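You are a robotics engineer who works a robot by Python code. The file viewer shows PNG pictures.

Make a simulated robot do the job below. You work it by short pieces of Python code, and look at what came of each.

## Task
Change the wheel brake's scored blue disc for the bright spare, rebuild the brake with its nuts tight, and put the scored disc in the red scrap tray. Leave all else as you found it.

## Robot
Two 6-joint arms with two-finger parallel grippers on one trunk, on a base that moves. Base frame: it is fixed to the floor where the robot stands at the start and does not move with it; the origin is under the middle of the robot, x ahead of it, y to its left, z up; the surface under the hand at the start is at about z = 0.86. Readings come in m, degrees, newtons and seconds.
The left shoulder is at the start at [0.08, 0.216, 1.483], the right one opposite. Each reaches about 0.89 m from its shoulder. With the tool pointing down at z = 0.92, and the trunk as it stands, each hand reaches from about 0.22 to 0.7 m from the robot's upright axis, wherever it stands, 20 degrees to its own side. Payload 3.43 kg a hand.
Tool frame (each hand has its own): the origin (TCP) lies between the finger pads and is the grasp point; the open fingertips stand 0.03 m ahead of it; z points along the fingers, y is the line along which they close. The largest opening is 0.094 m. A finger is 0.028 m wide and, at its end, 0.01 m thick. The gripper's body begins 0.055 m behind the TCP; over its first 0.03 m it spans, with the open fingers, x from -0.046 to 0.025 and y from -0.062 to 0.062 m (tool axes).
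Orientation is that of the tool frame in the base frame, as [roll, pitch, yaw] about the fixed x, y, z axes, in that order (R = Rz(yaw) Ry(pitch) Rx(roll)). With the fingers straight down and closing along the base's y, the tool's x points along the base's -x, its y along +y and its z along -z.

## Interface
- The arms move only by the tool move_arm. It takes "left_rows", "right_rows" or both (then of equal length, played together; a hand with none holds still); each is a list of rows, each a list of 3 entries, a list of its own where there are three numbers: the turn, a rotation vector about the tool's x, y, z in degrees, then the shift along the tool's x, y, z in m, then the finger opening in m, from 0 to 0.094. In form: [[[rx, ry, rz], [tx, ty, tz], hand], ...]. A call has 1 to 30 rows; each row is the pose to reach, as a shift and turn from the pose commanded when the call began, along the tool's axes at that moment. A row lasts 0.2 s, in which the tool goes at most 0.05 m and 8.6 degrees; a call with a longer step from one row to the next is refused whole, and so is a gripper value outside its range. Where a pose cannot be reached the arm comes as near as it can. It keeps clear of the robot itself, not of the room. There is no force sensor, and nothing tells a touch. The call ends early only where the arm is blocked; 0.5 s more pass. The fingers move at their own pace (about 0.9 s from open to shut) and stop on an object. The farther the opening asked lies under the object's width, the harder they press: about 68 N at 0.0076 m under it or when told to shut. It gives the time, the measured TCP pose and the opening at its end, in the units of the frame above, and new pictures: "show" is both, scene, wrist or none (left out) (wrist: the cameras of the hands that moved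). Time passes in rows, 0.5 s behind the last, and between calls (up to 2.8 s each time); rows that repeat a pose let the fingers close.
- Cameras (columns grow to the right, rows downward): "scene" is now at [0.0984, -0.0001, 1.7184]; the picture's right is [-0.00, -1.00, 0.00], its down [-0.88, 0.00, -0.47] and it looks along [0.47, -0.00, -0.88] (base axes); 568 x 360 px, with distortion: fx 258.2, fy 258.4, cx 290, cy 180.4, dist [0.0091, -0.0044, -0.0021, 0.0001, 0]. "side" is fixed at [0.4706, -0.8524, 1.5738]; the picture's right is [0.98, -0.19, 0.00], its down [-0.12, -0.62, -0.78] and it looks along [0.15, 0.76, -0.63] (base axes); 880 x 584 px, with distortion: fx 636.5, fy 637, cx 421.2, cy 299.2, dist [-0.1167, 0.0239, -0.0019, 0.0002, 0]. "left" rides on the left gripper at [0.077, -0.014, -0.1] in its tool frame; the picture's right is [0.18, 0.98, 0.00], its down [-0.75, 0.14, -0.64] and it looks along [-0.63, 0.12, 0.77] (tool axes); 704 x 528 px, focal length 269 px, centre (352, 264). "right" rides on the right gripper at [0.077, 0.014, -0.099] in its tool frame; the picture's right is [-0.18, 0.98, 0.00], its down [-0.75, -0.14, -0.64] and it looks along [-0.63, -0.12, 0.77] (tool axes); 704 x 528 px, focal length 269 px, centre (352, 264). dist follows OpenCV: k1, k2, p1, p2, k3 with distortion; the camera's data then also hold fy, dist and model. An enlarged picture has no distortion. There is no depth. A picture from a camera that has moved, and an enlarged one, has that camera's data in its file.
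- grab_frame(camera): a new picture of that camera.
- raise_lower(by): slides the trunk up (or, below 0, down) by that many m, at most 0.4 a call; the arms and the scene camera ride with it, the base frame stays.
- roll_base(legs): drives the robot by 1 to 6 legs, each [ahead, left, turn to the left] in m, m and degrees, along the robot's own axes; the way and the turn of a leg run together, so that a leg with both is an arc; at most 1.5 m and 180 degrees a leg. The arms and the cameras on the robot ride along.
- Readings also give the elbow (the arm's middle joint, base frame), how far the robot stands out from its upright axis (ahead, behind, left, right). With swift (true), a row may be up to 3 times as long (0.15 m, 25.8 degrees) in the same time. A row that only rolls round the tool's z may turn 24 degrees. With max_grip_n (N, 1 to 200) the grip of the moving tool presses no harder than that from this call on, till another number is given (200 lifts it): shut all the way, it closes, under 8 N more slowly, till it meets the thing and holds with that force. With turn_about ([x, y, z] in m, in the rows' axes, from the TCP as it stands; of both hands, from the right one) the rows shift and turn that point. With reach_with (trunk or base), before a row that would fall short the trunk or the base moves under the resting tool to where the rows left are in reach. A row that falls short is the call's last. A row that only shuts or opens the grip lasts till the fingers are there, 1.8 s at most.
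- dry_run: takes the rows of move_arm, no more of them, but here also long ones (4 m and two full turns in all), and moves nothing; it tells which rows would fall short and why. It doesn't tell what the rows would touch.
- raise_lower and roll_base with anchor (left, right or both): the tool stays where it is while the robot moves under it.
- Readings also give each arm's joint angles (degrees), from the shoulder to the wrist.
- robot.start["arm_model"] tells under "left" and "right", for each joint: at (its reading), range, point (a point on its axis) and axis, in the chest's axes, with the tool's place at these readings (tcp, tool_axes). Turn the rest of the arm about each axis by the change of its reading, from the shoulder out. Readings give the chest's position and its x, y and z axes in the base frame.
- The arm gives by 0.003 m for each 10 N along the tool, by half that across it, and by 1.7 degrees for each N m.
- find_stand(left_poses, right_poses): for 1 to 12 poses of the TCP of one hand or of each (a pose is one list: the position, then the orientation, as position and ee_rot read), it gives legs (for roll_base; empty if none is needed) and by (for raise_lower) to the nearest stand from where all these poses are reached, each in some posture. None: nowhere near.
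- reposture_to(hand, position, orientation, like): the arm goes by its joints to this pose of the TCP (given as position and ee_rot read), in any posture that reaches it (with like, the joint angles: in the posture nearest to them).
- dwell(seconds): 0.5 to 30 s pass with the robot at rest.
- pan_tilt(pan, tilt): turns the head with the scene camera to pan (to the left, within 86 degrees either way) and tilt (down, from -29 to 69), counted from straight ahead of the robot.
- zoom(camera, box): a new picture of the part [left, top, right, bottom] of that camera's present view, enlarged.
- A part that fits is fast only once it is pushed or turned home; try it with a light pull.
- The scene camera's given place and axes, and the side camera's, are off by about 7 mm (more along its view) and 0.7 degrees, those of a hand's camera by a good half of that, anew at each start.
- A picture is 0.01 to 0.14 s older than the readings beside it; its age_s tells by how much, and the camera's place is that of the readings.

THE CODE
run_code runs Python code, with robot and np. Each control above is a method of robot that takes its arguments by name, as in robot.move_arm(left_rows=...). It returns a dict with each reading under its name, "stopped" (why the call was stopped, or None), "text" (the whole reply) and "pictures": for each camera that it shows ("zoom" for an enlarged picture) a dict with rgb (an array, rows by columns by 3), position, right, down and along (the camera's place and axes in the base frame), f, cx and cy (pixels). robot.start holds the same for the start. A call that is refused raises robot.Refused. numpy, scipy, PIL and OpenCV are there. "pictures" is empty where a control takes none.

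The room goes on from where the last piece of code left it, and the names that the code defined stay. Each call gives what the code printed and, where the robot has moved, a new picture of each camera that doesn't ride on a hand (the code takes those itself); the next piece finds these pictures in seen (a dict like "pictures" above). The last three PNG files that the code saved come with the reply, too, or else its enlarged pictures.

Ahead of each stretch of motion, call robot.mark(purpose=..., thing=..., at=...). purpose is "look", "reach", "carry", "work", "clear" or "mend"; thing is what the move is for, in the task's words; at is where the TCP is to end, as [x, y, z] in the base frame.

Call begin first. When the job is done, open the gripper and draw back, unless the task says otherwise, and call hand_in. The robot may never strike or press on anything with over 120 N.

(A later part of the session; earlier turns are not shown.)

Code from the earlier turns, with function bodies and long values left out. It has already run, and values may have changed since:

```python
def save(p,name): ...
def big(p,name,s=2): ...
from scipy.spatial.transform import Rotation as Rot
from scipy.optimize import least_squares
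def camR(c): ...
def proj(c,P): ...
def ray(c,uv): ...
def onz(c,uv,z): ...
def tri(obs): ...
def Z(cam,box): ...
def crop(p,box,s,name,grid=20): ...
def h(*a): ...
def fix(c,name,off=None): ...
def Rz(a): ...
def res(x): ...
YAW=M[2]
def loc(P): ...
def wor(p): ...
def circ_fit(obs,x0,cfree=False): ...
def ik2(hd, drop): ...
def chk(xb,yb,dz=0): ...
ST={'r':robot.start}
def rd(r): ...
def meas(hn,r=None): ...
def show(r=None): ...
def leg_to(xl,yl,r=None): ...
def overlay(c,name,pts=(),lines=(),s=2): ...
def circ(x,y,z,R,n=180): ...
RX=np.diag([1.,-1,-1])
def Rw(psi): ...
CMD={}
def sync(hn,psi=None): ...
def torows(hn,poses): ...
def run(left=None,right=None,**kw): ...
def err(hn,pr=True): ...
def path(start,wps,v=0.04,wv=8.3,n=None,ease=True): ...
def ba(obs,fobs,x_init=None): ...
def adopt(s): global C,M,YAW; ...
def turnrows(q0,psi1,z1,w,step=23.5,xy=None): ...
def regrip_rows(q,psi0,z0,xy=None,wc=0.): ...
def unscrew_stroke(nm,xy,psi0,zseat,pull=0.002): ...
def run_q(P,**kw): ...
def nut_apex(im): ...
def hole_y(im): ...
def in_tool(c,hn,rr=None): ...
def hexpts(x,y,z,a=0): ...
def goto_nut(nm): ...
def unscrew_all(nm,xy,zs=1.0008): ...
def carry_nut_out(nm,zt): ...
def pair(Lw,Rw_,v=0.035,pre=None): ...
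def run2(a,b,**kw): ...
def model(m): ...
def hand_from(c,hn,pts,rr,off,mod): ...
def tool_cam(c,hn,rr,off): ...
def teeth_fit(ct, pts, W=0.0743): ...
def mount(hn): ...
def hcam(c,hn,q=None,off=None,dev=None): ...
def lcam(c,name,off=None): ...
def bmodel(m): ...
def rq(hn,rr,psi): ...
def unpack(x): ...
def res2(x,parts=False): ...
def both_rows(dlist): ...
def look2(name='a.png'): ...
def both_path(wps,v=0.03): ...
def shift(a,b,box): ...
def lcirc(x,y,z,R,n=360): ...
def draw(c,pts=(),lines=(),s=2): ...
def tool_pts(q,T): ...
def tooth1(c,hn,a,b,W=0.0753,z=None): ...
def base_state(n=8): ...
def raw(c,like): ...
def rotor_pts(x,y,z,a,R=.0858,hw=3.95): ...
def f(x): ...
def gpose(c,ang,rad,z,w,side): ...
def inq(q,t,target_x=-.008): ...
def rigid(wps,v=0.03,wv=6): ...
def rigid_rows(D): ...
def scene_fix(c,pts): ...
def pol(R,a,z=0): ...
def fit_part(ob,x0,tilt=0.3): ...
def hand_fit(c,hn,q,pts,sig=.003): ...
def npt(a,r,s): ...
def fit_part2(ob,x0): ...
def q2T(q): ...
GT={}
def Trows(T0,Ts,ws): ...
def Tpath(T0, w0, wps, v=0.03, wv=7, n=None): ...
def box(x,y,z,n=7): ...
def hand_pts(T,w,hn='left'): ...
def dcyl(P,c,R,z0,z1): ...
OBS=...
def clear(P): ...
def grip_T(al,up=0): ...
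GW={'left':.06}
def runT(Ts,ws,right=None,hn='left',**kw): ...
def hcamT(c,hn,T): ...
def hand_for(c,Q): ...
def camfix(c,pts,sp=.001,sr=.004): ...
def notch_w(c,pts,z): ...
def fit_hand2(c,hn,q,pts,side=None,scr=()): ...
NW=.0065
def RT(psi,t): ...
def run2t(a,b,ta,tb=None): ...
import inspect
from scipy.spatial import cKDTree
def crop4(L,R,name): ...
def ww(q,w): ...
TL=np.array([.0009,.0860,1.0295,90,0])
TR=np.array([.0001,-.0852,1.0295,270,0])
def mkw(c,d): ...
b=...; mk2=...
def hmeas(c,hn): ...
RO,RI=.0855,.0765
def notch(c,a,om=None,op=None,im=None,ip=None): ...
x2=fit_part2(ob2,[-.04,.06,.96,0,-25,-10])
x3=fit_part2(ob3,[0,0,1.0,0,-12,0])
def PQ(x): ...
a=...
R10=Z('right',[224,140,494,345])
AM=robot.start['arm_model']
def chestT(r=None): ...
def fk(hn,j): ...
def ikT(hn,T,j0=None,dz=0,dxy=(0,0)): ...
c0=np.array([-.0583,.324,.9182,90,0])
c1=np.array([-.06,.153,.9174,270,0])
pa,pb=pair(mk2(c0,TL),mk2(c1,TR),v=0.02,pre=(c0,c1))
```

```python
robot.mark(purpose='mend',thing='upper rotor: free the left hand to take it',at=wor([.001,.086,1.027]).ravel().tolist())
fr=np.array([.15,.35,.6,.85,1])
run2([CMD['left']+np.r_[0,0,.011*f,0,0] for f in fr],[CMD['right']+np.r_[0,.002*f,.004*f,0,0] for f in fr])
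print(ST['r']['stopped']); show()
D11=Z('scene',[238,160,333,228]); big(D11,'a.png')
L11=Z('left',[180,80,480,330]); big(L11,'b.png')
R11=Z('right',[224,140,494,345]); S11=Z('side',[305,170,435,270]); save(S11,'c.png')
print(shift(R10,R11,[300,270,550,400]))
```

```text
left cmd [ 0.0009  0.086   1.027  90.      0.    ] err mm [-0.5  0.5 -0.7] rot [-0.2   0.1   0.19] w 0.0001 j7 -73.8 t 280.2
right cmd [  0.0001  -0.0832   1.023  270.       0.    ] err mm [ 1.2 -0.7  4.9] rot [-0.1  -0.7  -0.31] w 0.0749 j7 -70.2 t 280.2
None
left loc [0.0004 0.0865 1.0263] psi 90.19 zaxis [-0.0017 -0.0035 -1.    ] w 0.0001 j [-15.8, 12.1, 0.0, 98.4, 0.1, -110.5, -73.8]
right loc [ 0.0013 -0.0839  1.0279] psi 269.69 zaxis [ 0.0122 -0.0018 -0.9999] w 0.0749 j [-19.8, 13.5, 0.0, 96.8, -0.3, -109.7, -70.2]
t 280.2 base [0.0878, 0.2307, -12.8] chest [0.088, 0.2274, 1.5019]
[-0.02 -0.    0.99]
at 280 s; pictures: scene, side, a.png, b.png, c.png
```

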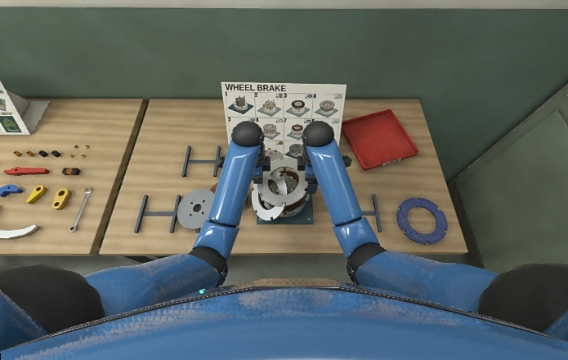

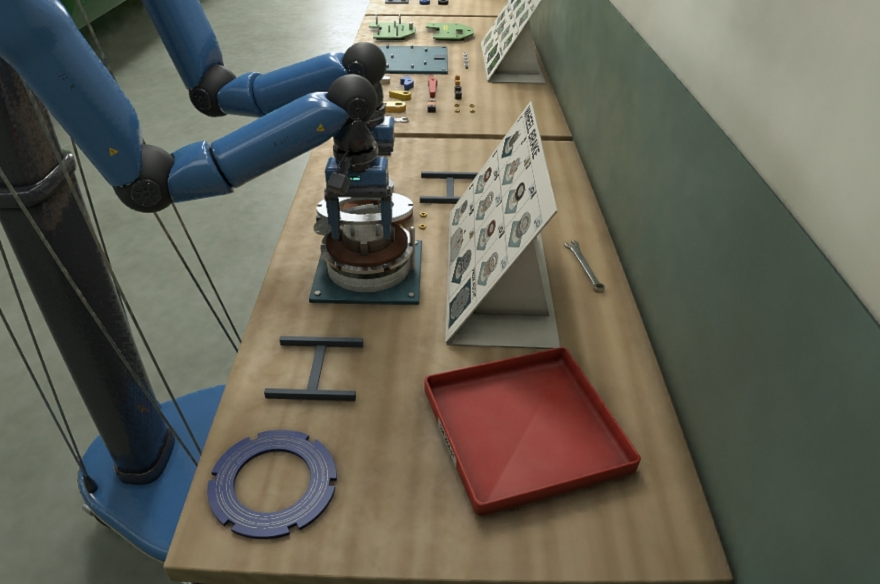

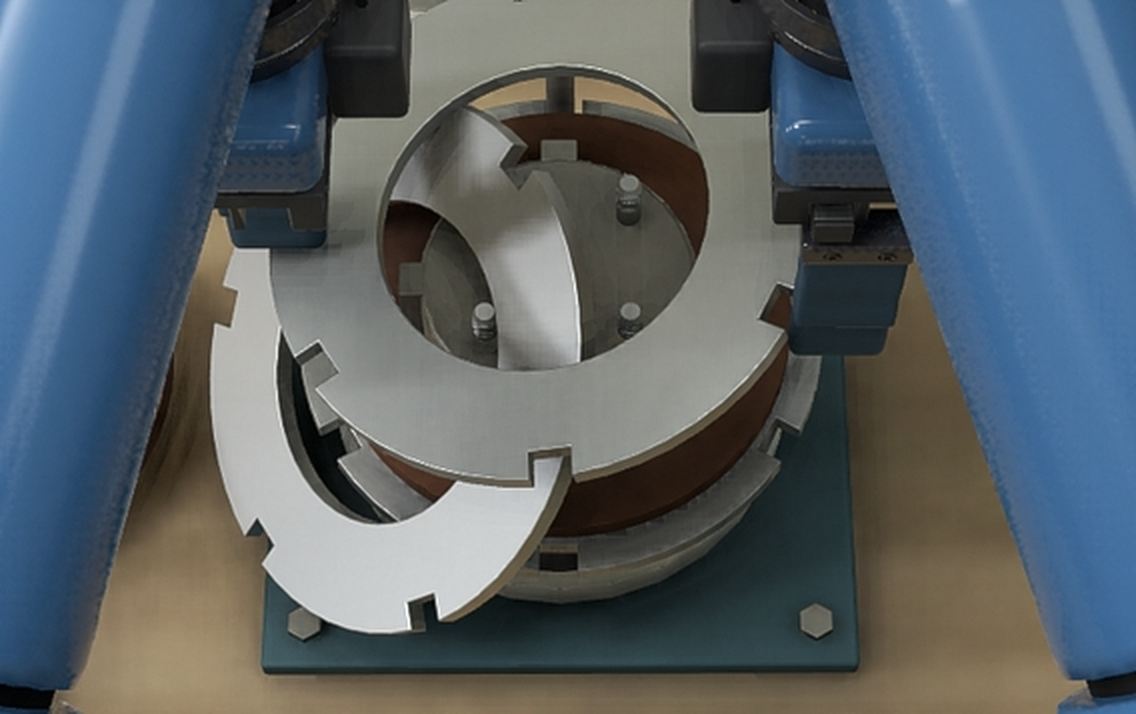

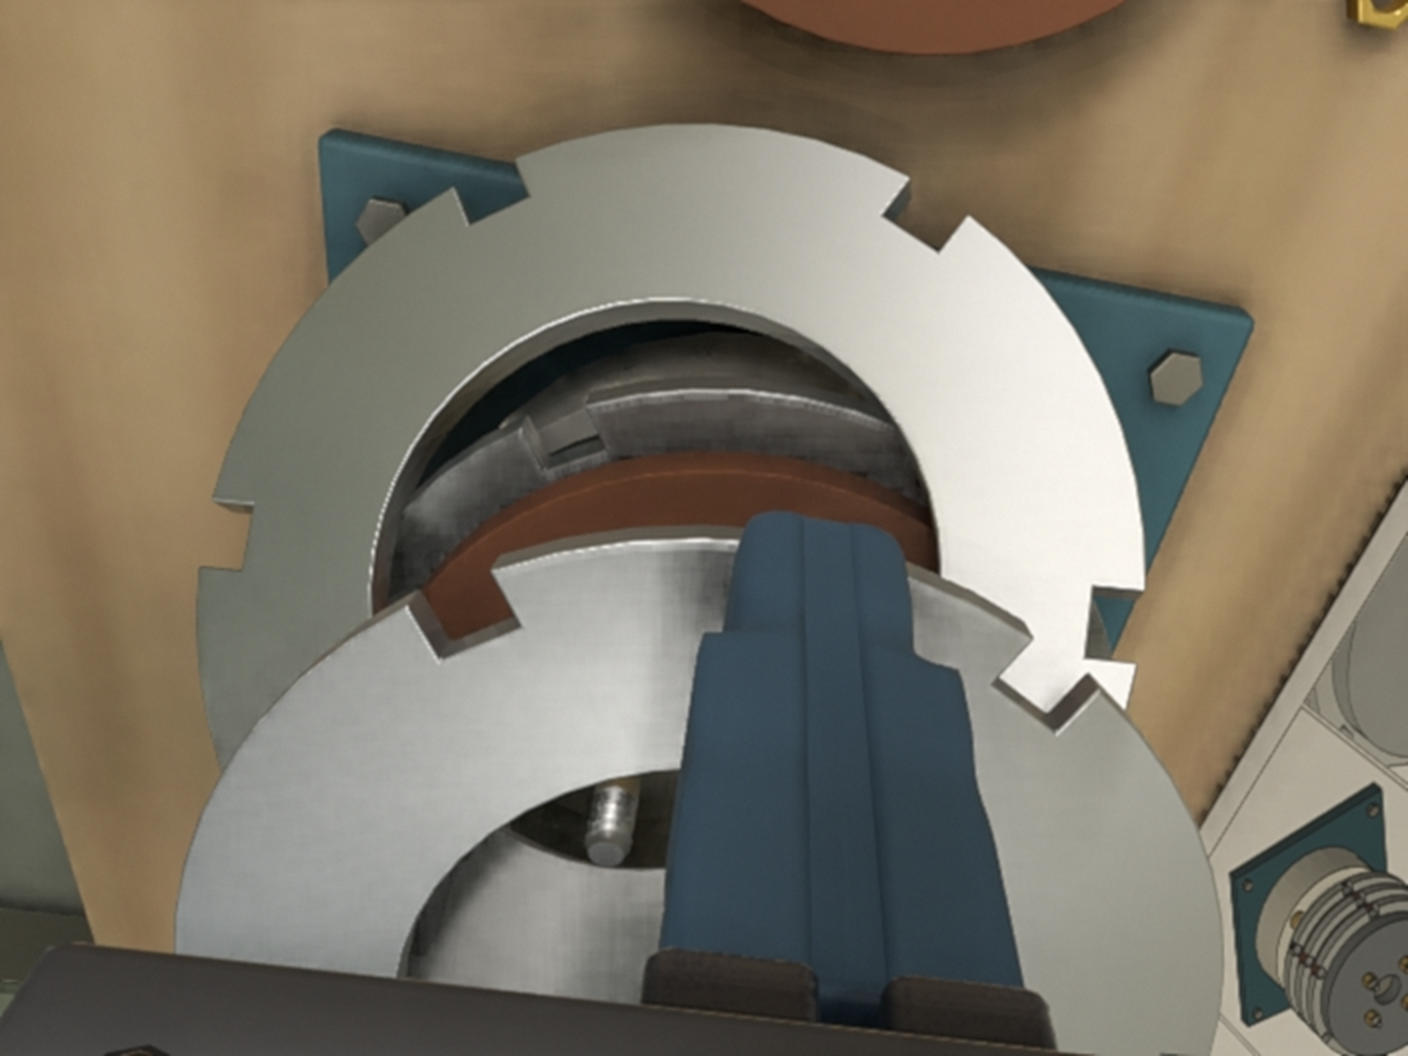

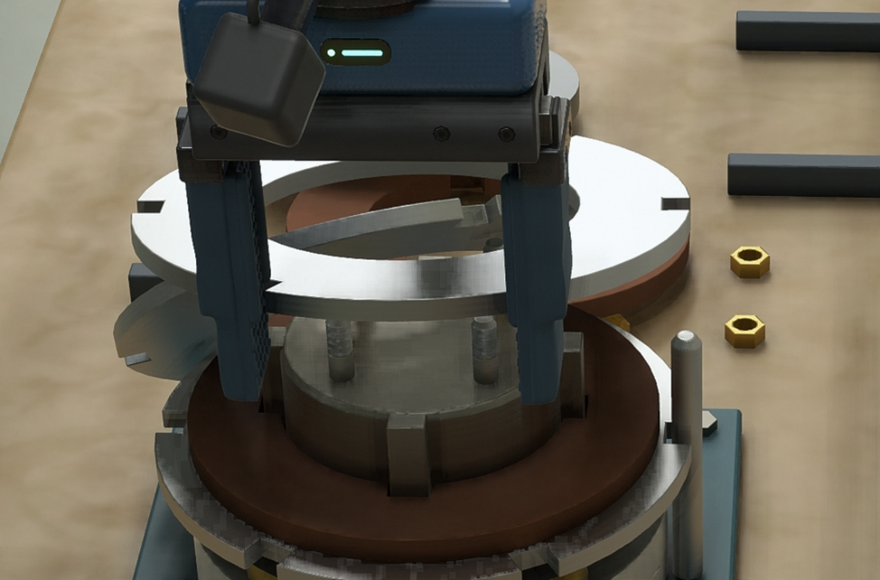

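```python
cL=camfix(hmeas(L11,'left'),[('bFL',h(1176,378)),('bNL',h(383,221)),('sNL',h(606,851)),('t1LN',h(588,402))],sp=.0015)
cD=scene_fix(D11,[('sFR',h(630,183)),('sNR',h(630,312)),('sNL',h(483,311)),('bNR',h(816,621)),('bNL',h(305,623))])
cS=lcam(S11,'side')
def build():
    ob2=notch(cL,120,(516,160),(456,187),(529,196),(470,224))+notch(cL,60,(969,216),(909,178),(939,252),(883,215))+notch(cL,180,(213,500),(199,568),(254,506),(243,570))+notch(cL,0,(1135,664),(1145,590),(1085,658),(1092,586))
    ob2+=notch(cD,180,(411,631),(440,621),(408,603),(435,594))+notch(cD,120,(245,534),(262,565),(258,519),(274,546))+notch(cD,60,(224,287),(215,322),(238,290),(230,326))+notch(cD,300,None,(519,142),(520,188),(500,163))
    ob3=notch(cL,120,(495,570),(410,607),(522,627),(443,659))+notch(cL,60,(1098,687),(1030,642),(1057,733),(993,686))+notch(cD,180,(531,481),(572,477),(529,451),(571,446))+notch(cD,120,(295,356),(316,388),(319,340),(339,370))+notch(cD,240,(785,330),None,(757,318),(778,283))
    ob3+=notch(cS,180,(280,402),(274,426),(330,402),(324,426))+notch(cS,0,(1380,422),(1378,396),(1326,420),(1324,396))
    return ob2,ob3
def ff(x):
    global RO,RI,NW
    RO,RI,NW=x[12:15]; o=[]
    for ob,y in zip(build(),(x[:6],x[6:12])):
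        p,Q=PQ(y); o+=[proj(c,p+Q@q)[0]-uv for c,q,uv in ob]
    return np.concatenate(o)
s=least_squares(ff,np.r_[x2,x3,.0855,.0765,.0065],x_scale=[.001]*3+[.1]*3+[.001]*3+[.1]*3+[.001]*3,loss='soft_l1')
print(s.x.round(4),np.abs(s.fun).mean(),s.fun.round(1)); RO,RI,NW=s.x[12:15]; x2=s.x[:6]; x3=s.x[6:12]
for x in(x2,x3):
    p,Q=PQ(x); print('normal',Q[:,2],'tilt',np.degrees(np.arccos(Q[2,2])).round(1))
    for a in range(0,360,30): print(a,((p+Q@pol(.0858,a))*1000).round(0),((p+Q@pol(.0517,a))*1000).round(0))
```

```text
cam shift [-1.4 -1.5 -0.3] [-0.19 -0.45  0.45] [ 1.1 -0.4  1.6  1.   0.1 -0.5 -2.5  0. ]
scene shift [ 0.2 -0.1 -0.6] [-1.1  0.4  0.4 -0.3  1.5  1.3  0.5 -0.4 -1.4 -1.   0.2 -0.  -0.4]
[ -0.0219   0.056    0.946    5.8664 -43.2354 -16.1726  -0.0004   0.005    1.0053   2.3617 -11.4249  -0.5676   0.0857   0.0773   0.0063] 0.6765805023972086 [-1.  -1.5 -1.1 -0.7  0.3 -0.5 -0.5 -0.2 -0.5 -0.6  1.   0.1  0.1  0.2 -0.2  0.1 -0.5  0.2  0.7 -1.3 -0.3 -0.8 -0.6 -0.1  0.7  0.  -0.3  0.5  0.3  0.3  0.9
 -0.   1.4 -1.5  0.7 -1.2  0.8 -0.7  1.  -1.   1.1  0.5  1.  -1.4  0.7 -0.9  1.2 -0.8 -0.2 -0.6  0.7 -0.1  0.5  0.5  0.8  0.6 -2.5  1.   0.1  1.4 -0.   0.8
 -0.7  1.1  0.4 -0.2  0.9 -0.  -0.1  0.4  0.4  1.4  2.9 -1.   0.4 -0.7  1.  -1.2 -0.3 -1.6  0.4 -2.1  0.3  0.1  0.3  0.   0.6  0.4  0.1 -0.4  0.2  0.7  0.3
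  0.8 -0.5 -0.7  0.7  0.3 -0.6 -0.1 -0.7 -0.4 -3.   0.8  1.3 -0.6 -0.7  0.7 -1.1 -0.1 -0.3 -0.3 -1.3  1.  -0.2 -0.2]
normal [-0.2527  0.6756  0.6926] tilt 46.2
0 [ 61.  71. 962.] [ 28.  65. 955.]
30 [ 50. 100. 930.] [ 21.  82. 936.]
60 [ 20. 117. 902.] [  3.  93. 919.]
90 [-22. 117. 886.] [-22.  93. 910.]
120 [-63. 102. 886.] [-47.  84. 910.]
150 [-94.  74. 903.] [-65.  67. 920.]
180 [-105.   41.  930.] [-72.  47. 937.]
210 [-94.  12. 962.] [-65.  30. 956.]
240 [-64.  -5. 990.] [-47.  19. 973.]
270 [ -22.   -5. 1006.] [-22.  19. 982.]
300 [  19.   10. 1006.] [  3.  28. 982.]
330 [ 50.  38. 989.] [ 21.  45. 972.]
normal [-0.0098  0.1981  0.9801] tilt 11.4
0 [  85.    9. 1005.] [  51.    7. 1005.]
30 [ 72.  50. 997.] [  43.   32. 1000.]
60 [ 39.  79. 991.] [ 24.  50. 996.]
90 [ -4.  89. 988.] [ -2.  56. 995.]
120 [-46.  76. 990.] [-28.  48. 996.]
150 [-76.  44. 997.] [ -46.   28. 1000.]
180 [ -86.    1. 1005.] [ -52.    3. 1005.]
210 [ -73.  -40. 1014.] [ -44.  -22. 1010.]
240 [ -40.  -70. 1020.] [ -24.  -40. 1014.]
270 [   3.  -79. 1022.] [   2.  -46. 1016.]
300 [  45.  -66. 1020.] [  27.  -38. 1014.]
330 [  76.  -34. 1014.] [  45.  -19. 1011.]
at 280 s; pictures: none, as the robot has not moved
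```

```python
Dw=Z('scene',[125,135,245,245]); big(Dw,'a.png')
cW=lcam(Dw,'scene')
OBS.pop('S1',None); OBS['S1']=((0,0),0.0755,0.9255,0.935)
def ringpts(x,ri=.0517,ro=.0858,t=.0065,n=120):
    p,Q=PQ(x); return np.array([p+Q@pol(r,a,-z) for a in np.linspace(0,360,n,endpoint=False) for r in np.linspace(ri,ro,8) for z in(0,t)])
def pinchT(x,ang,depth,flip=False,rm=.0678):
    p,Q=PQ(x); R=Q@Rz(ang+(90 if not flip else -90))@RX
    return p+Q@pol(rm,ang,.03-depth),R
T3=pinchT(x3,90,.0065); print(T3[0],T3[1].round(3),ikT('left',T3))
GT['left']=q2T(CMD['left']); GW['left']=0
n3=PQ(x3)[1][:,2]
wps=[(np.array([.001,.086,1.033]),Rot.from_rotvec(np.radians([-3,0,0])).as_matrix()@Rz(100)@RX,.015),(T3[0]+n3*.019+np.r_[0,.002,0],Rot.from_rotvec(np.radians([-10,0,0])).as_matrix()@Rz(165)@RX,.052),(T3[0]+n3*.013,T3[1],.052)]
Ts,ws=Tpath(GT['left'],0,wps,v=.02,wv=8)
P3=ringpts(x3); P2=ringpts(x2); K3=cKDTree(P3); K2=cKDTree(P2); KR=cKDTree(hand_pts(q2T(CMD['right']+np.r_[0,0,.004,0,0]),.075,'right'))
for T,w in zip(Ts+[T3],ws+[.052]):
    H=hand_pts(T,w); print(T[0].round(3),round(w,3),ikT('left',T),[round(K.query(H)[0].min()*1000,1) for K in(K3,K2,KR)])
```

```text
[-0.0034  0.076   1.0149] [[-0.999 -0.04   0.01 ]
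 [-0.041  0.979 -0.198]
 [-0.002 -0.198 -0.98 ]] [ -12.     9.5    0.    98.9   11.4 -105.1   17.8]
[0.001 0.086 1.03 ] 0.006 [ -15.3   12.1    0.    98.9    1.3 -110.7  -70.4] [np.float64(8.1), np.float64(39.2), np.float64(74.7)]
[0.001 0.086 1.033] 0.016 [ -14.4   11.9    0.    99.7    3.3 -110.8  -63.1] [np.float64(11.3), np.float64(41.2), np.float64(69.2)]
[0.001 0.086 1.033] 0.023 [ -13.9   11.7    0.    99.9    4.4 -110.6  -55.5] [np.float64(11.4), np.float64(42.5), np.float64(64.1)]
[0.    0.086 1.033] 0.03 [ -13.5   11.6    0.   100.1    5.4 -110.4  -47.8] [np.float64(11.3), np.float64(42.9), np.float64(59.3)]
[-0.     0.085  1.033] 0.036 [ -13.1   11.4    0.   100.3    6.4 -110.3  -40.1] [np.float64(11.2), np.float64(40.0), np.float64(55.9)]
[-0.001  0.085  1.033] 0.041 [ -12.8   11.2    0.   100.5    7.2 -110.2  -32.4] [np.float64(11.6), np.float64(37.1), np.float64(53.6)]
[-0.002  0.084  1.033] 0.045 [ -12.5   11.1    0.   100.7    8.  -110.1  -24.7] [np.float64(11.9), np.float64(34.5), np.float64(52.7)]
[-0.003  0.084  1.033] 0.049 [ -12.3   10.9    0.   100.8    8.8 -110.   -16.9] [np.float64(12.2), np.float64(31.9), np.float64(52.7)]
[-0.003  0.083  1.034] 0.051 [ -12.1   10.7    0.   101.     9.5 -109.7   -9.2] [np.float64(12.4), np.float64(29.6), np.float64(54.1)]
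[-0.004  0.082  1.034] 0.052 [ -11.9   10.5    0.   101.2   10.2 -109.4   -1.4] [np.float64(12.5), np.float64(27.9), np.float64(57.0)]
[-0.004  0.081  1.033] 0.052 [ -11.7   10.3    0.   101.3   10.8 -108.8    6.4] [np.float64(11.6), np.float64(25.7), np.float64(61.0)]
[-0.004  0.079  1.029] 0.052 [ -11.7   10.     0.   101.    11.3 -107.9   14.1] [np.float64(9.9), np.float64(22.2), np.float64(65.4)]
[-0.003  0.079  1.028] 0.052 [ -11.6    9.8    0.   100.8   11.6 -107.4   18. ] [np.float64(10.0), np.float64(20.4), np.float64(65.0)]
[-0.003  0.076  1.015] 0.052 [ -12.     9.5    0.    98.9   11.4 -105.1   17.8] [np.float64(7.6), np.float64(9.8), np.float64(62.4)]
at 280 s; pictures: a.png
```

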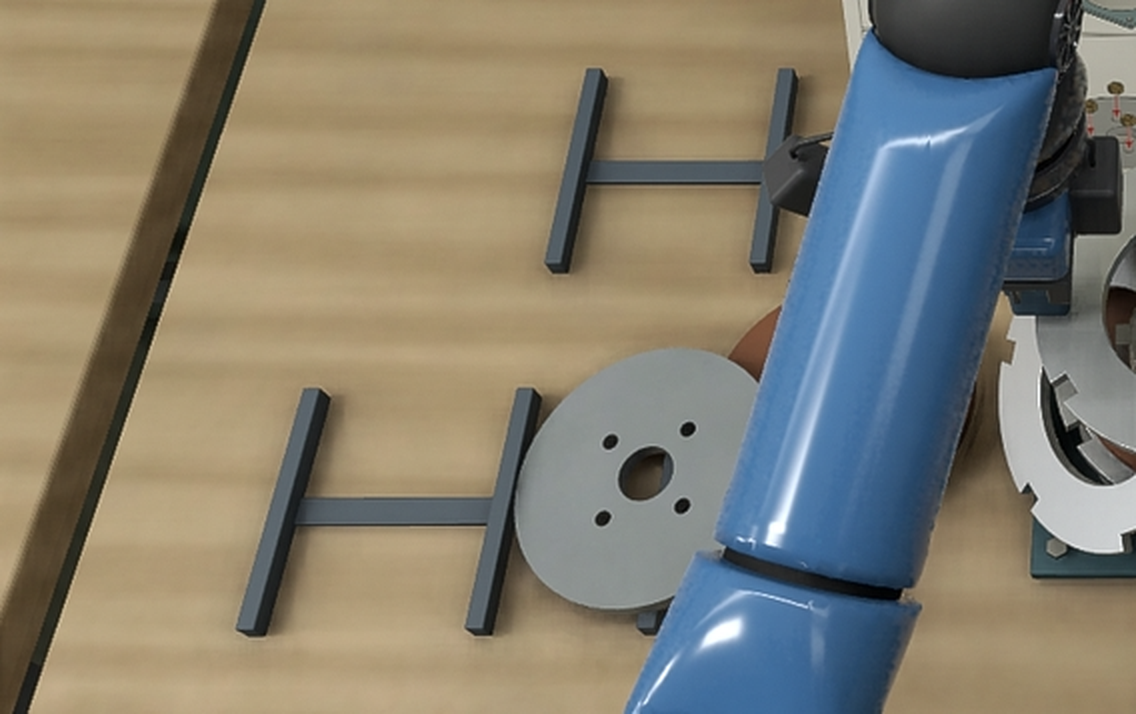

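```python
print(onz(cW,np.array([h(596,69),h(556,263),h(788,69),h(760,263),h(313,389),h(249,629),h(527,389),h(478,629)]),.8755).round(4))
robot.mark(purpose='mend',thing='upper rotor: take it by its rim',at=wor(T3[0]).ravel().tolist())
runT(Ts,ws)
L12=Z('left',[200,100,500,330]); big(L12,'b.png')
D12=Z('scene',[238,160,333,228]); big(D12,'a.png')
```

```text
[[ 0.2283  0.3878  0.8755]
 [ 0.0901  0.387   0.8755]
 [ 0.2281  0.2682  0.8755]
 [ 0.0898  0.2678  0.8755]
 [ 0.0095  0.5082  0.8755]
 [-0.1286  0.5068  0.8755]
 [ 0.0091  0.3882  0.8755]
 [-0.1292  0.3871  0.8755]]
left err [ 1.   0.7 -1.6] [ 0.04 -0.    0.02] w 0.052 [-11.6, 9.9, 0.0, 100.7, 11.5, -107.3, 17.9] 283.3 [-0.833, 0.007]
at 283 s; pictures: scene, side, b.png, a.png
```

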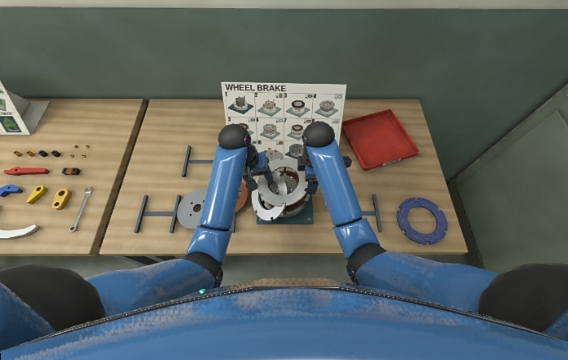

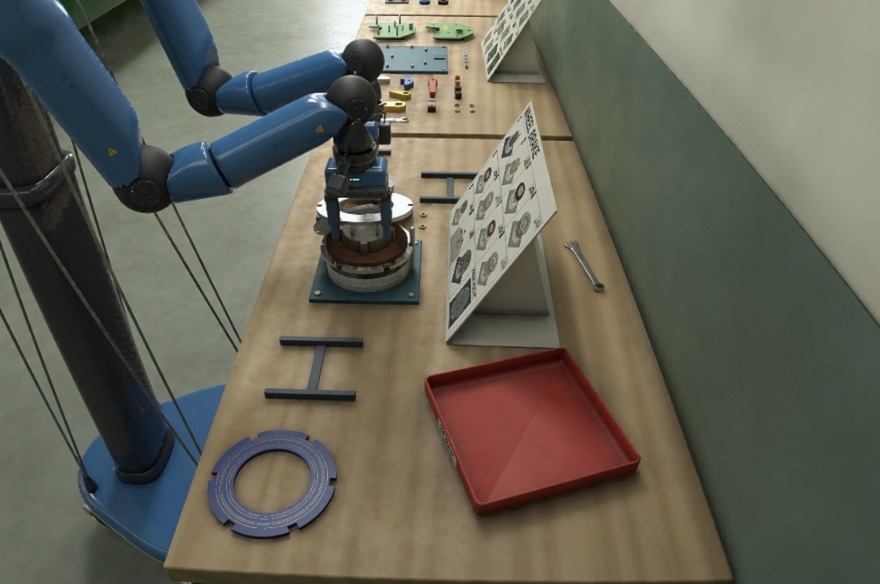

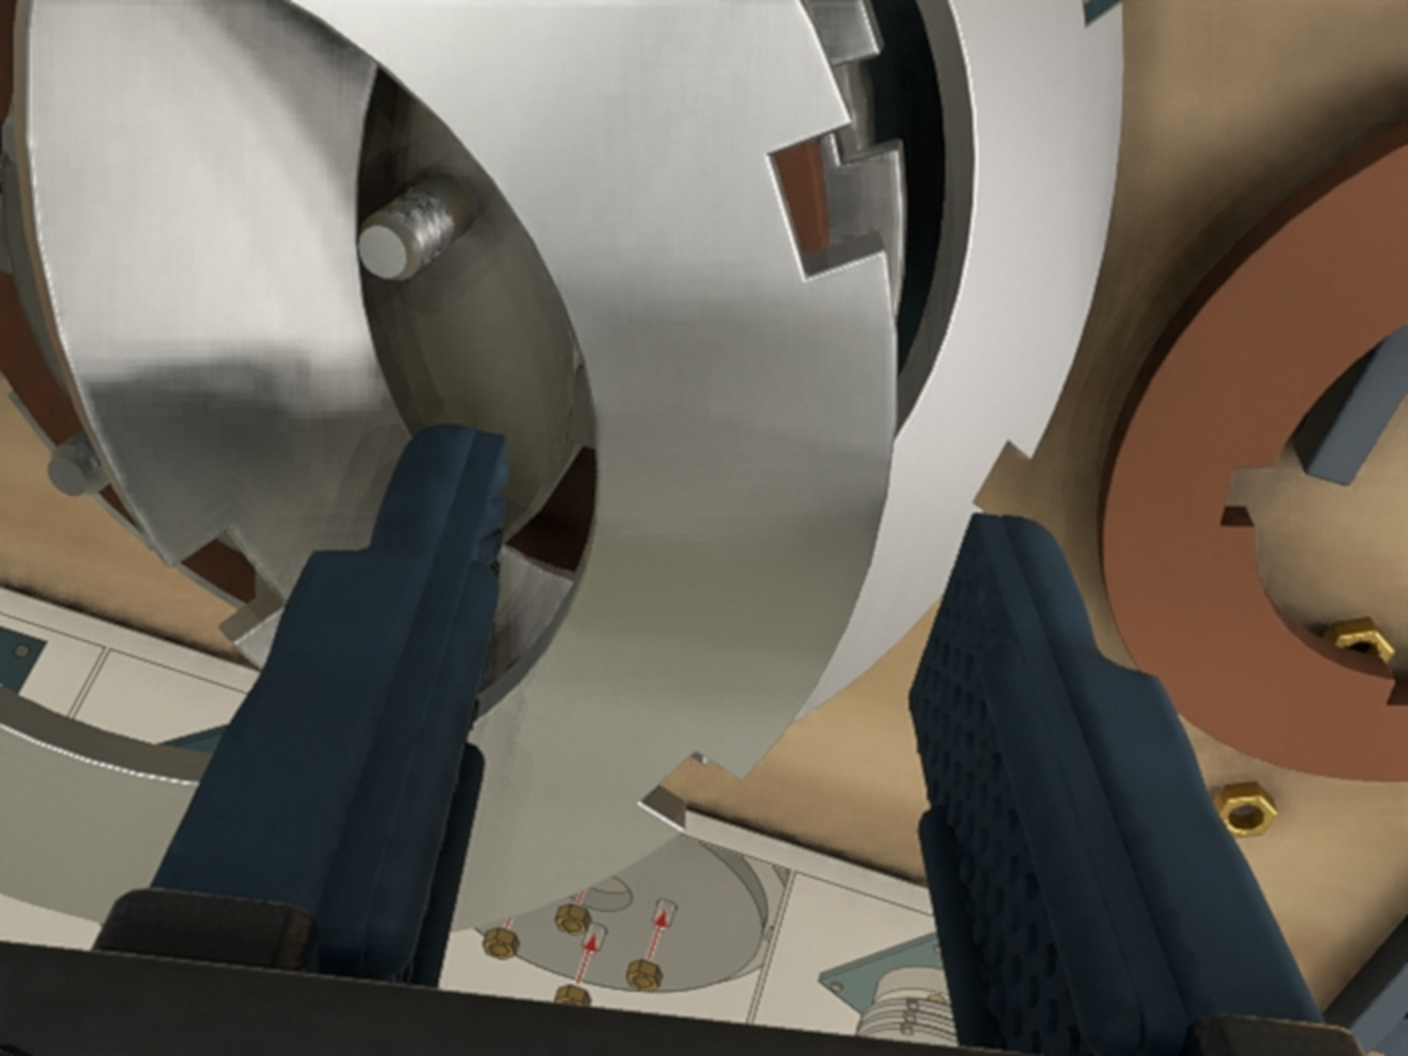

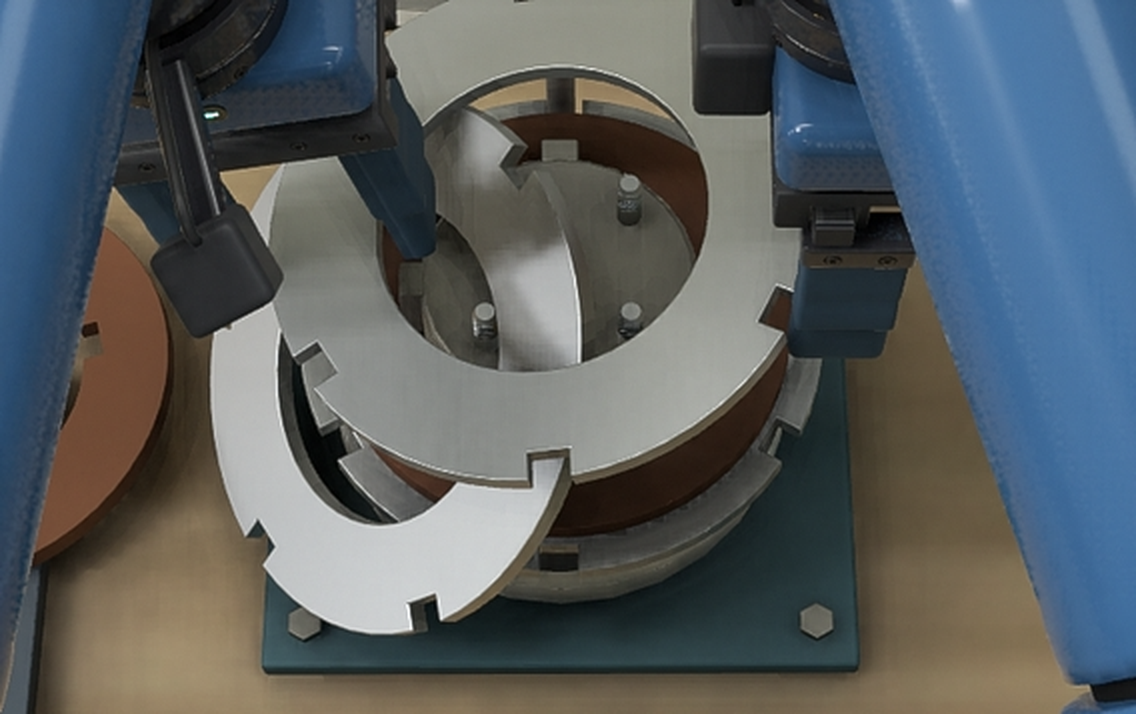

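```python
cT=hcamT(L12,'left',GT['left'])
ob=notch(cT,120,(886,252),(850,122),(805,279),(768,154))+notch(cT,60,(685,831),(743,777),(639,802),(696,753))
def ringfit(ob,x0,circ=(),prior=None):
    "ob: points; circ: (cam,uv,radius,dz) edge points on circles of the part"
    def f(x):
        p,Q=PQ(x); r=[proj(c,p+Q@q)[0]-uv for c,q,uv in ob]
        for c,uv,R,dz in circ:
            C=proj(c,p+lcirc(0,0,dz,R,720)@Q.T); d=np.linalg.norm(C-uv,axis=1); i=d.argmin(); t=C[(i+1)%720]-C[i-1]; t/=np.linalg.norm(t)
            r.append([np.cross(np.r_[t,0],np.r_[uv-C[i],0])[2]])
        if prior is not None: r.append((x-x0)/np.array(prior))
        return np.concatenate(r)
    s=least_squares(f,np.array(x0,float),x_scale=[.001]*3+[.1]*3,loss='soft_l1'); print('mm',(s.x[:3]*1000).round(1),'deg',s.x[3:].round(2),'res',s.fun.round(1)); return s.x
circ=[(cT,h(*u),.0517,0) for u in[(300,14),(440,117),(540,255),(596,400),(588,560),(530,690),(100,765)]]+[(cT,h(*u),.0858,0) for u in[(896,400),(872,590),(560,900)]]
x3b=ringfit(ob,x3,circ,prior=[.003]*3+[2,1,1])
T3=pinchT(x3b,90,.0075); print(T3[0],GT['left'][1].T@(T3[0]-GT['left'][0]),np.degrees(Rot.from_matrix(GT['left'][1].T@T3[1]).as_rotvec()))
```

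```text
mm [  -2.3    5.5 1007.2] deg [  2.03 -11.69  -0.7 ] res [-1.  -1.4  1.   1.5  1.  -1.2  1.4  1.   0.7 -0.2 -0.   2.1  1.3  0.6  0.9 -0.6 -1.5  1.9  0.7  2.  -0.2  5.5  0.3  0.7  5.4 -0.3 -0.6  0.2  0.6 -0.2 -0.3
 -0.1]
[-0.0049  0.0764  1.0155] [0.0015 0.0003 0.0123] [ 0.2717 -0.1205  0.3437]
at 283 s; pictures: none, as the robot has not moved
```

```python
Ts,ws=Tpath(GT['left'],.052,[(T3[0],T3[1],.044)],v=.007,n=3)
runT(Ts+[T3],ws+[0.])
err('right')
L13=Z('left',[200,100,500,330]); big(L13,'b.png')
D13=Z('scene',[238,160,333,228]); big(D13,'a.png')
```

```text
left err [ 1.4  1.7 -1. ] [-0.1   0.18  0.73] w 0.0355 [-11.6, 9.3, 0.0, 99.2, 11.8, -105.0, 18.0] 285.4 [-0.833, 0.007]
right cmd [  0.0001  -0.0832   1.023  270.       0.    ] err mm [ 0.7 -0.1  4.7] rot [ 0.3  -0.7  -0.61] w 0.0749 j7 -69.8 t 285.4
at 285 s; pictures: scene, side, b.png, a.png
```

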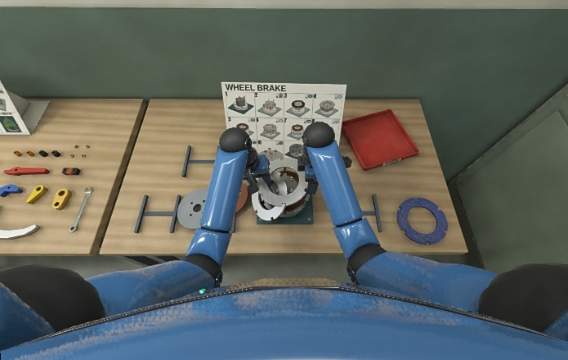

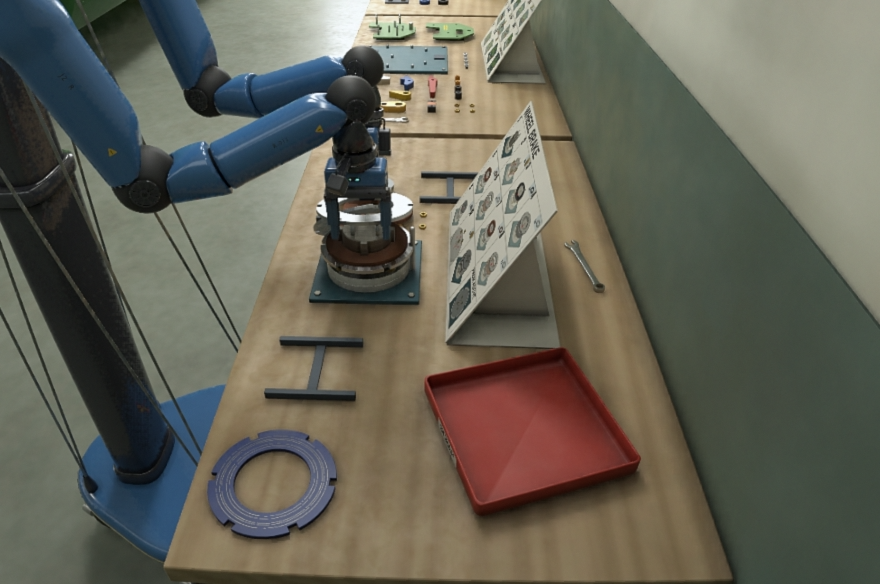

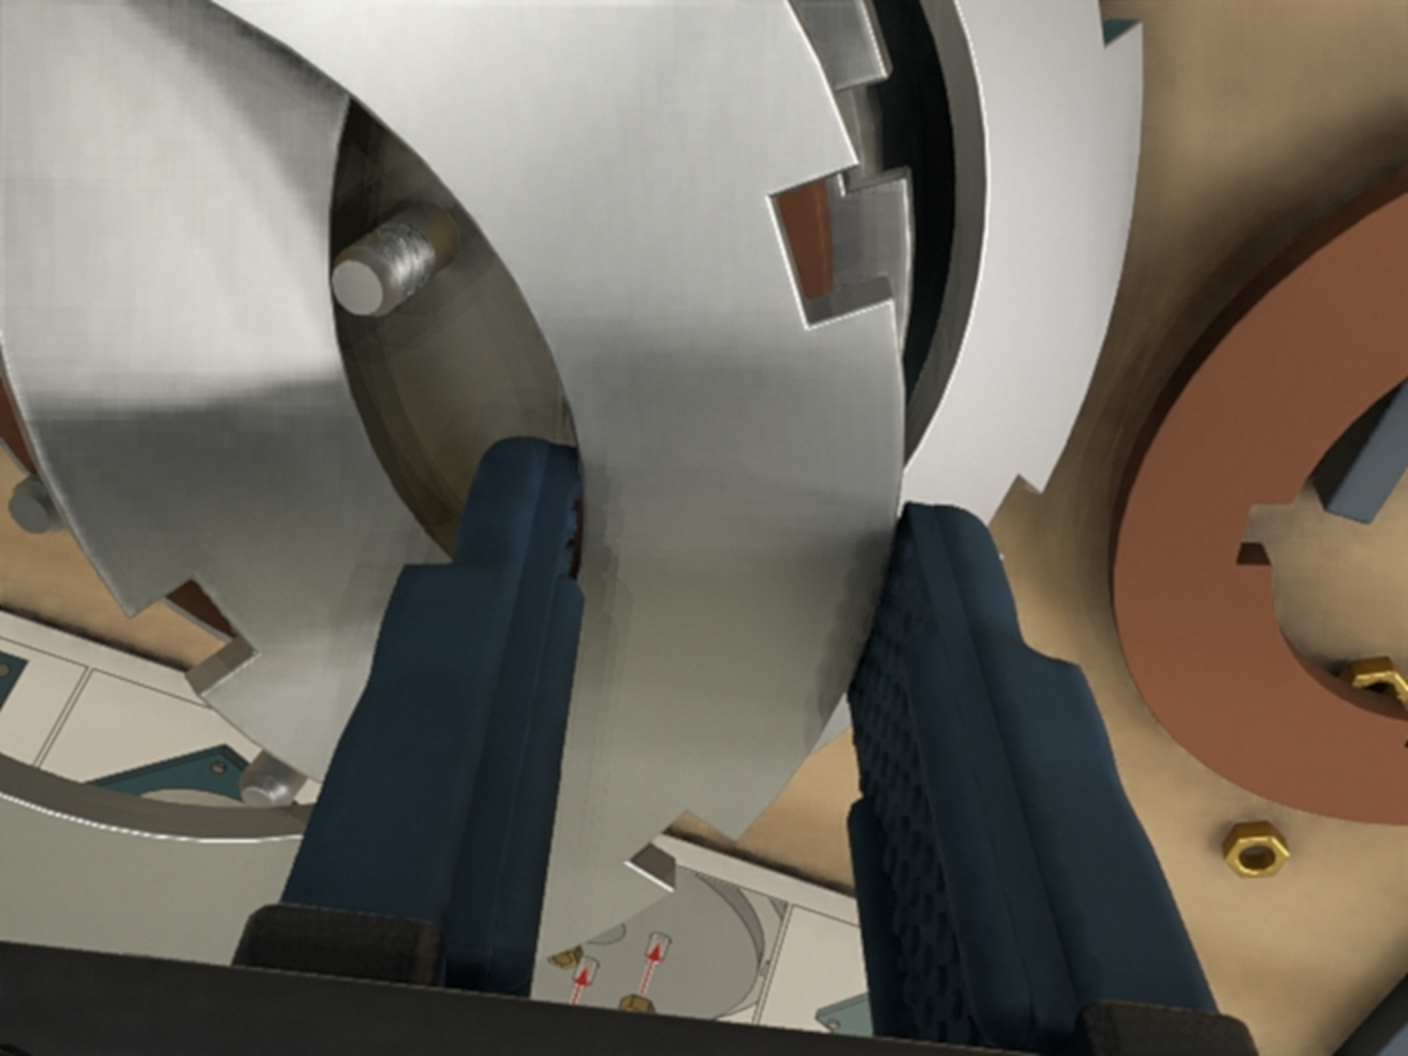

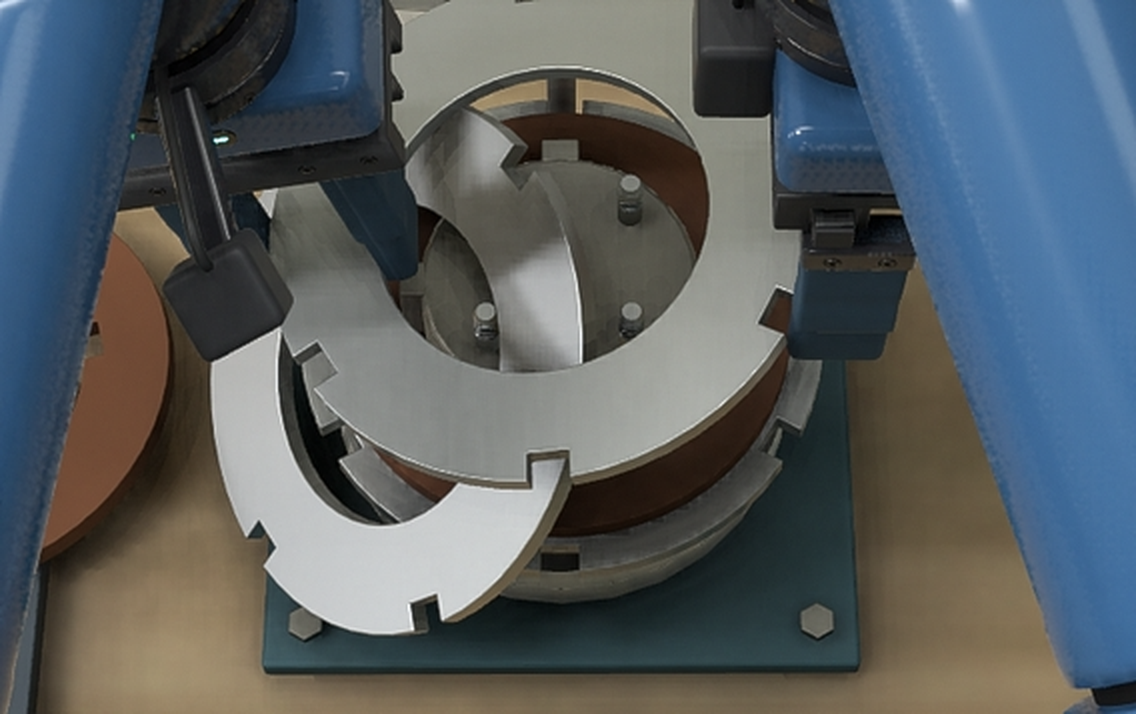

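```python
robot.mark(purpose='mend',thing='upper rotor: lift it off the hooked rotor',at=wor(T3[0]+np.r_[0,0,.02]).ravel().tolist())
c=CMD['right'].copy()
rr=[ww(c,.080),ww(c,.080)+np.r_[0,-.001,.002,0,0],np.array([0,-.093,1.027,270,.080]),np.array([0,-.108,1.028,270,.081]),np.array([0,-.120,1.028,270,.081]),np.array([0,-.125,1.028,270,.081]),np.array([0,-.125,1.028,270,.081]),np.array([0,-.125,1.028,270,.081])]
p0,R0=GT['left']
Ts=[(p0+np.r_[0,0,z],R0) for z in(0,0,0,.001,.004,.009,.015,.019)]
runT(Ts,[0]*8,right=rr); err('right')
L14=Z('left',[200,100,500,330]); save(L14,'b.png')
D14=Z('scene',[238,160,333,228]); big(D14,'a.png')
S14=Z('side',[305,170,435,270]); save(S14,'c.png')
print(shift(L13,L14,[370,70,440,175]))
```

```text
left err [ 0.8  1.4 -1.7] [ 0.31 -0.11  0.23] w 0.0355 [-11.9, 9.8, 0.0, 102.0, 11.6, -108.2, 18.3] 288.5 [-0.833, 0.007]
right cmd [  0.     -0.125   1.028 270.      0.081] err mm [ 0.9  0.5 -0.9] rot [-0.1   0.1  -0.21] w 0.0803 j7 -75.5 t 288.5
[ 0.14 -0.18  0.98]
at 289 s; pictures: scene, side, b.png, a.png, c.png
```

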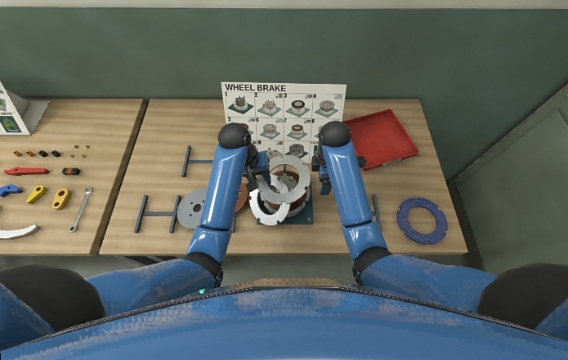

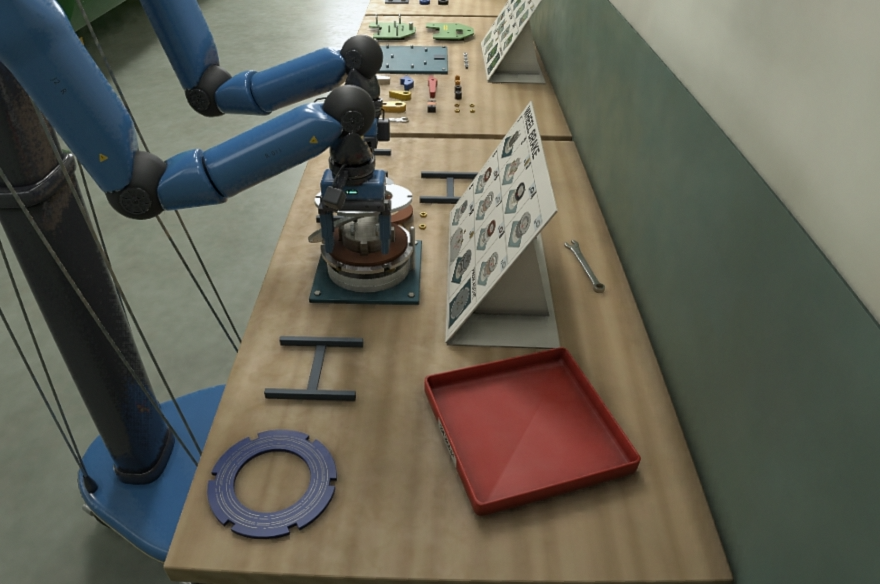

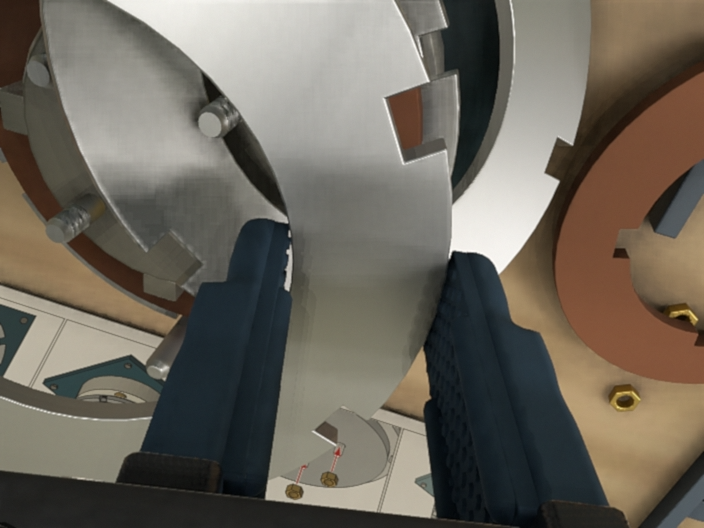

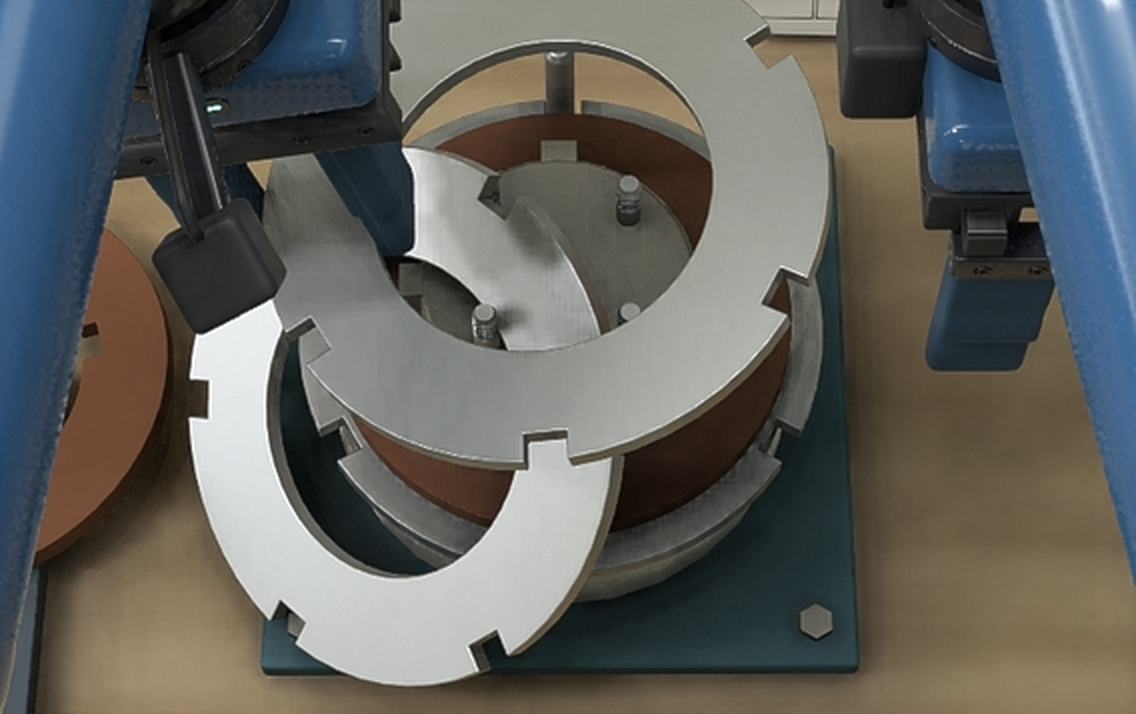

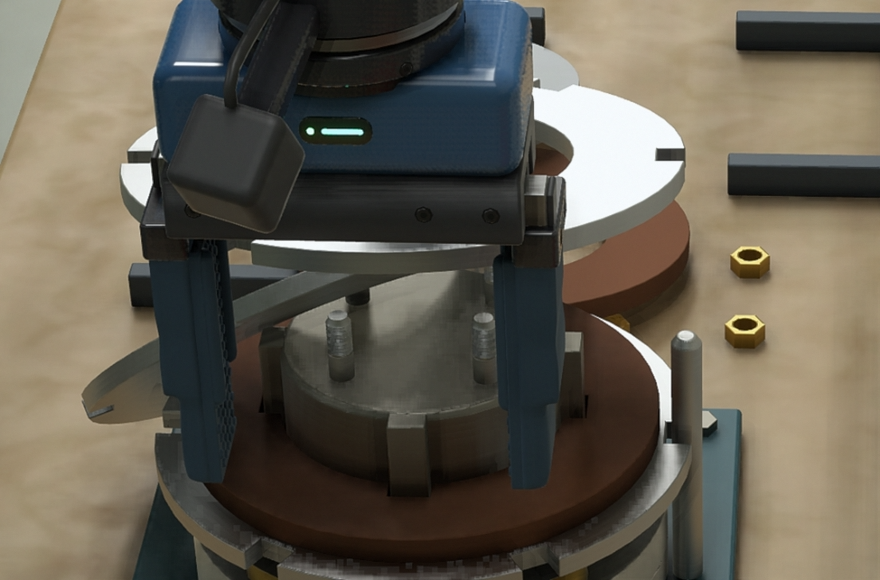

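```python
CARD=np.array([[.15+.15*t,y,.861+.269*t] for t in np.linspace(0,1,40) for y in np.linspace(-.2,.215,60)]); KC=cKDTree(CARD)
RING=np.array([pol(r,a,-z) for a in np.linspace(0,360,90,endpoint=False) for r in np.linspace(.0517,.0858,4) for z in(0,.0065)])
def heldpts(T,P=RING,depth=.0075,rm=.0678):
    # part frame as pinched at its 90 deg: tool = Rz(180)@RX
    Rt=Rz(180)@RX; pt=pol(rm,90,.03-depth); return T[0]+((P-pt)@Rt)@T[1].T
def rx(a): return Rot.from_rotvec(np.radians([a,0,0])).as_matrix()
def ry(a): return Rot.from_rotvec(np.radians([0,a,0])).as_matrix()
RESTC=np.array([.159,.3277]); D180=Rz(180)@RX
pe=np.r_[RESTC+[0,.0678],.9055]
wps=[(np.array([.012,.14,1.036]),rx(-11)@Rz(181.5)@RX,0),(np.array([.06,.26,1.018]),rx(-7)@D180,0),(np.array([.135,.37,.965]),rx(-1.5)@D180,0),(pe+[0,0,.02],D180,0),(pe+[0,0,.006],D180,0)]
Ts,ws=Tpath(GT['left'],0,wps,v=.033)
for T in Ts:
    H=heldpts(T); print(T[0].round(3),ikT('left',T),'R2',round(K2.query(H)[0].min()*1000),'card',round(KC.query(np.vstack([H,hand_pts(T,.036)]))[0].min()*1000),'low',H[:,2].min().round(3))
```

```text
[-0.001  0.092  1.035] [  -9.7   10.1    0.   102.    12.  -109.1   16. ] R2 24 card 133 low 1.003
[0.007 0.122 1.036] [  -5.4   10.9    0.   101.    11.9 -110.2   11.6] R2 23 card 126 low 1.004
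[0.016 0.152 1.036] [  -1.5   12.1    0.    99.4   11.5 -110.8    7.2] R2 27 card 118 low 1.004
[0.026 0.182 1.033] [   2.1   13.6    0.    96.9   10.7 -110.6    2.7] R2 30 card 108 low 1.001
[0.038 0.211 1.029] [   5.4   15.5    0.    93.6    9.5 -109.6   -1.6] R2 38 card 95 low 0.997
[0.05  0.239 1.023] [   8.3   17.7    0.    89.5    8.2 -108.1   -5.5] R2 48 card 81 low 0.992
[0.064 0.267 1.016] [  10.8   20.3    0.    84.5    6.9 -105.9   -8.9] R2 59 card 66 low 0.985
[0.079 0.293 1.008] [  13.    23.4    0.    78.3    5.5 -102.9  -11.7] R2 72 card 48 low 0.978
[0.095 0.318 0.998] [ 14.8  27.    0.   70.8   4.2 -98.9 -14. ] R2 86 card 33 low 0.968
[0.112 0.342 0.986] [ 16.3  31.3   0.   61.6   2.9 -93.7 -16. ] R2 104 card 23 low 0.956
[0.13  0.363 0.971] [ 17.6  36.6   0.   49.7   1.8 -86.9 -17.5] R2 124 card 18 low 0.941
[0.146 0.383 0.952] [ 18.5  45.1   0.   30.6   0.8 -75.9 -18.5] R2 147 card 21 low 0.923
[0.159 0.395 0.927] None R2 164 card 27 low 0.898
[0.159 0.395 0.912] None R2 165 card 27 low 0.882
at 289 s; pictures: none, as the robot has not moved
```

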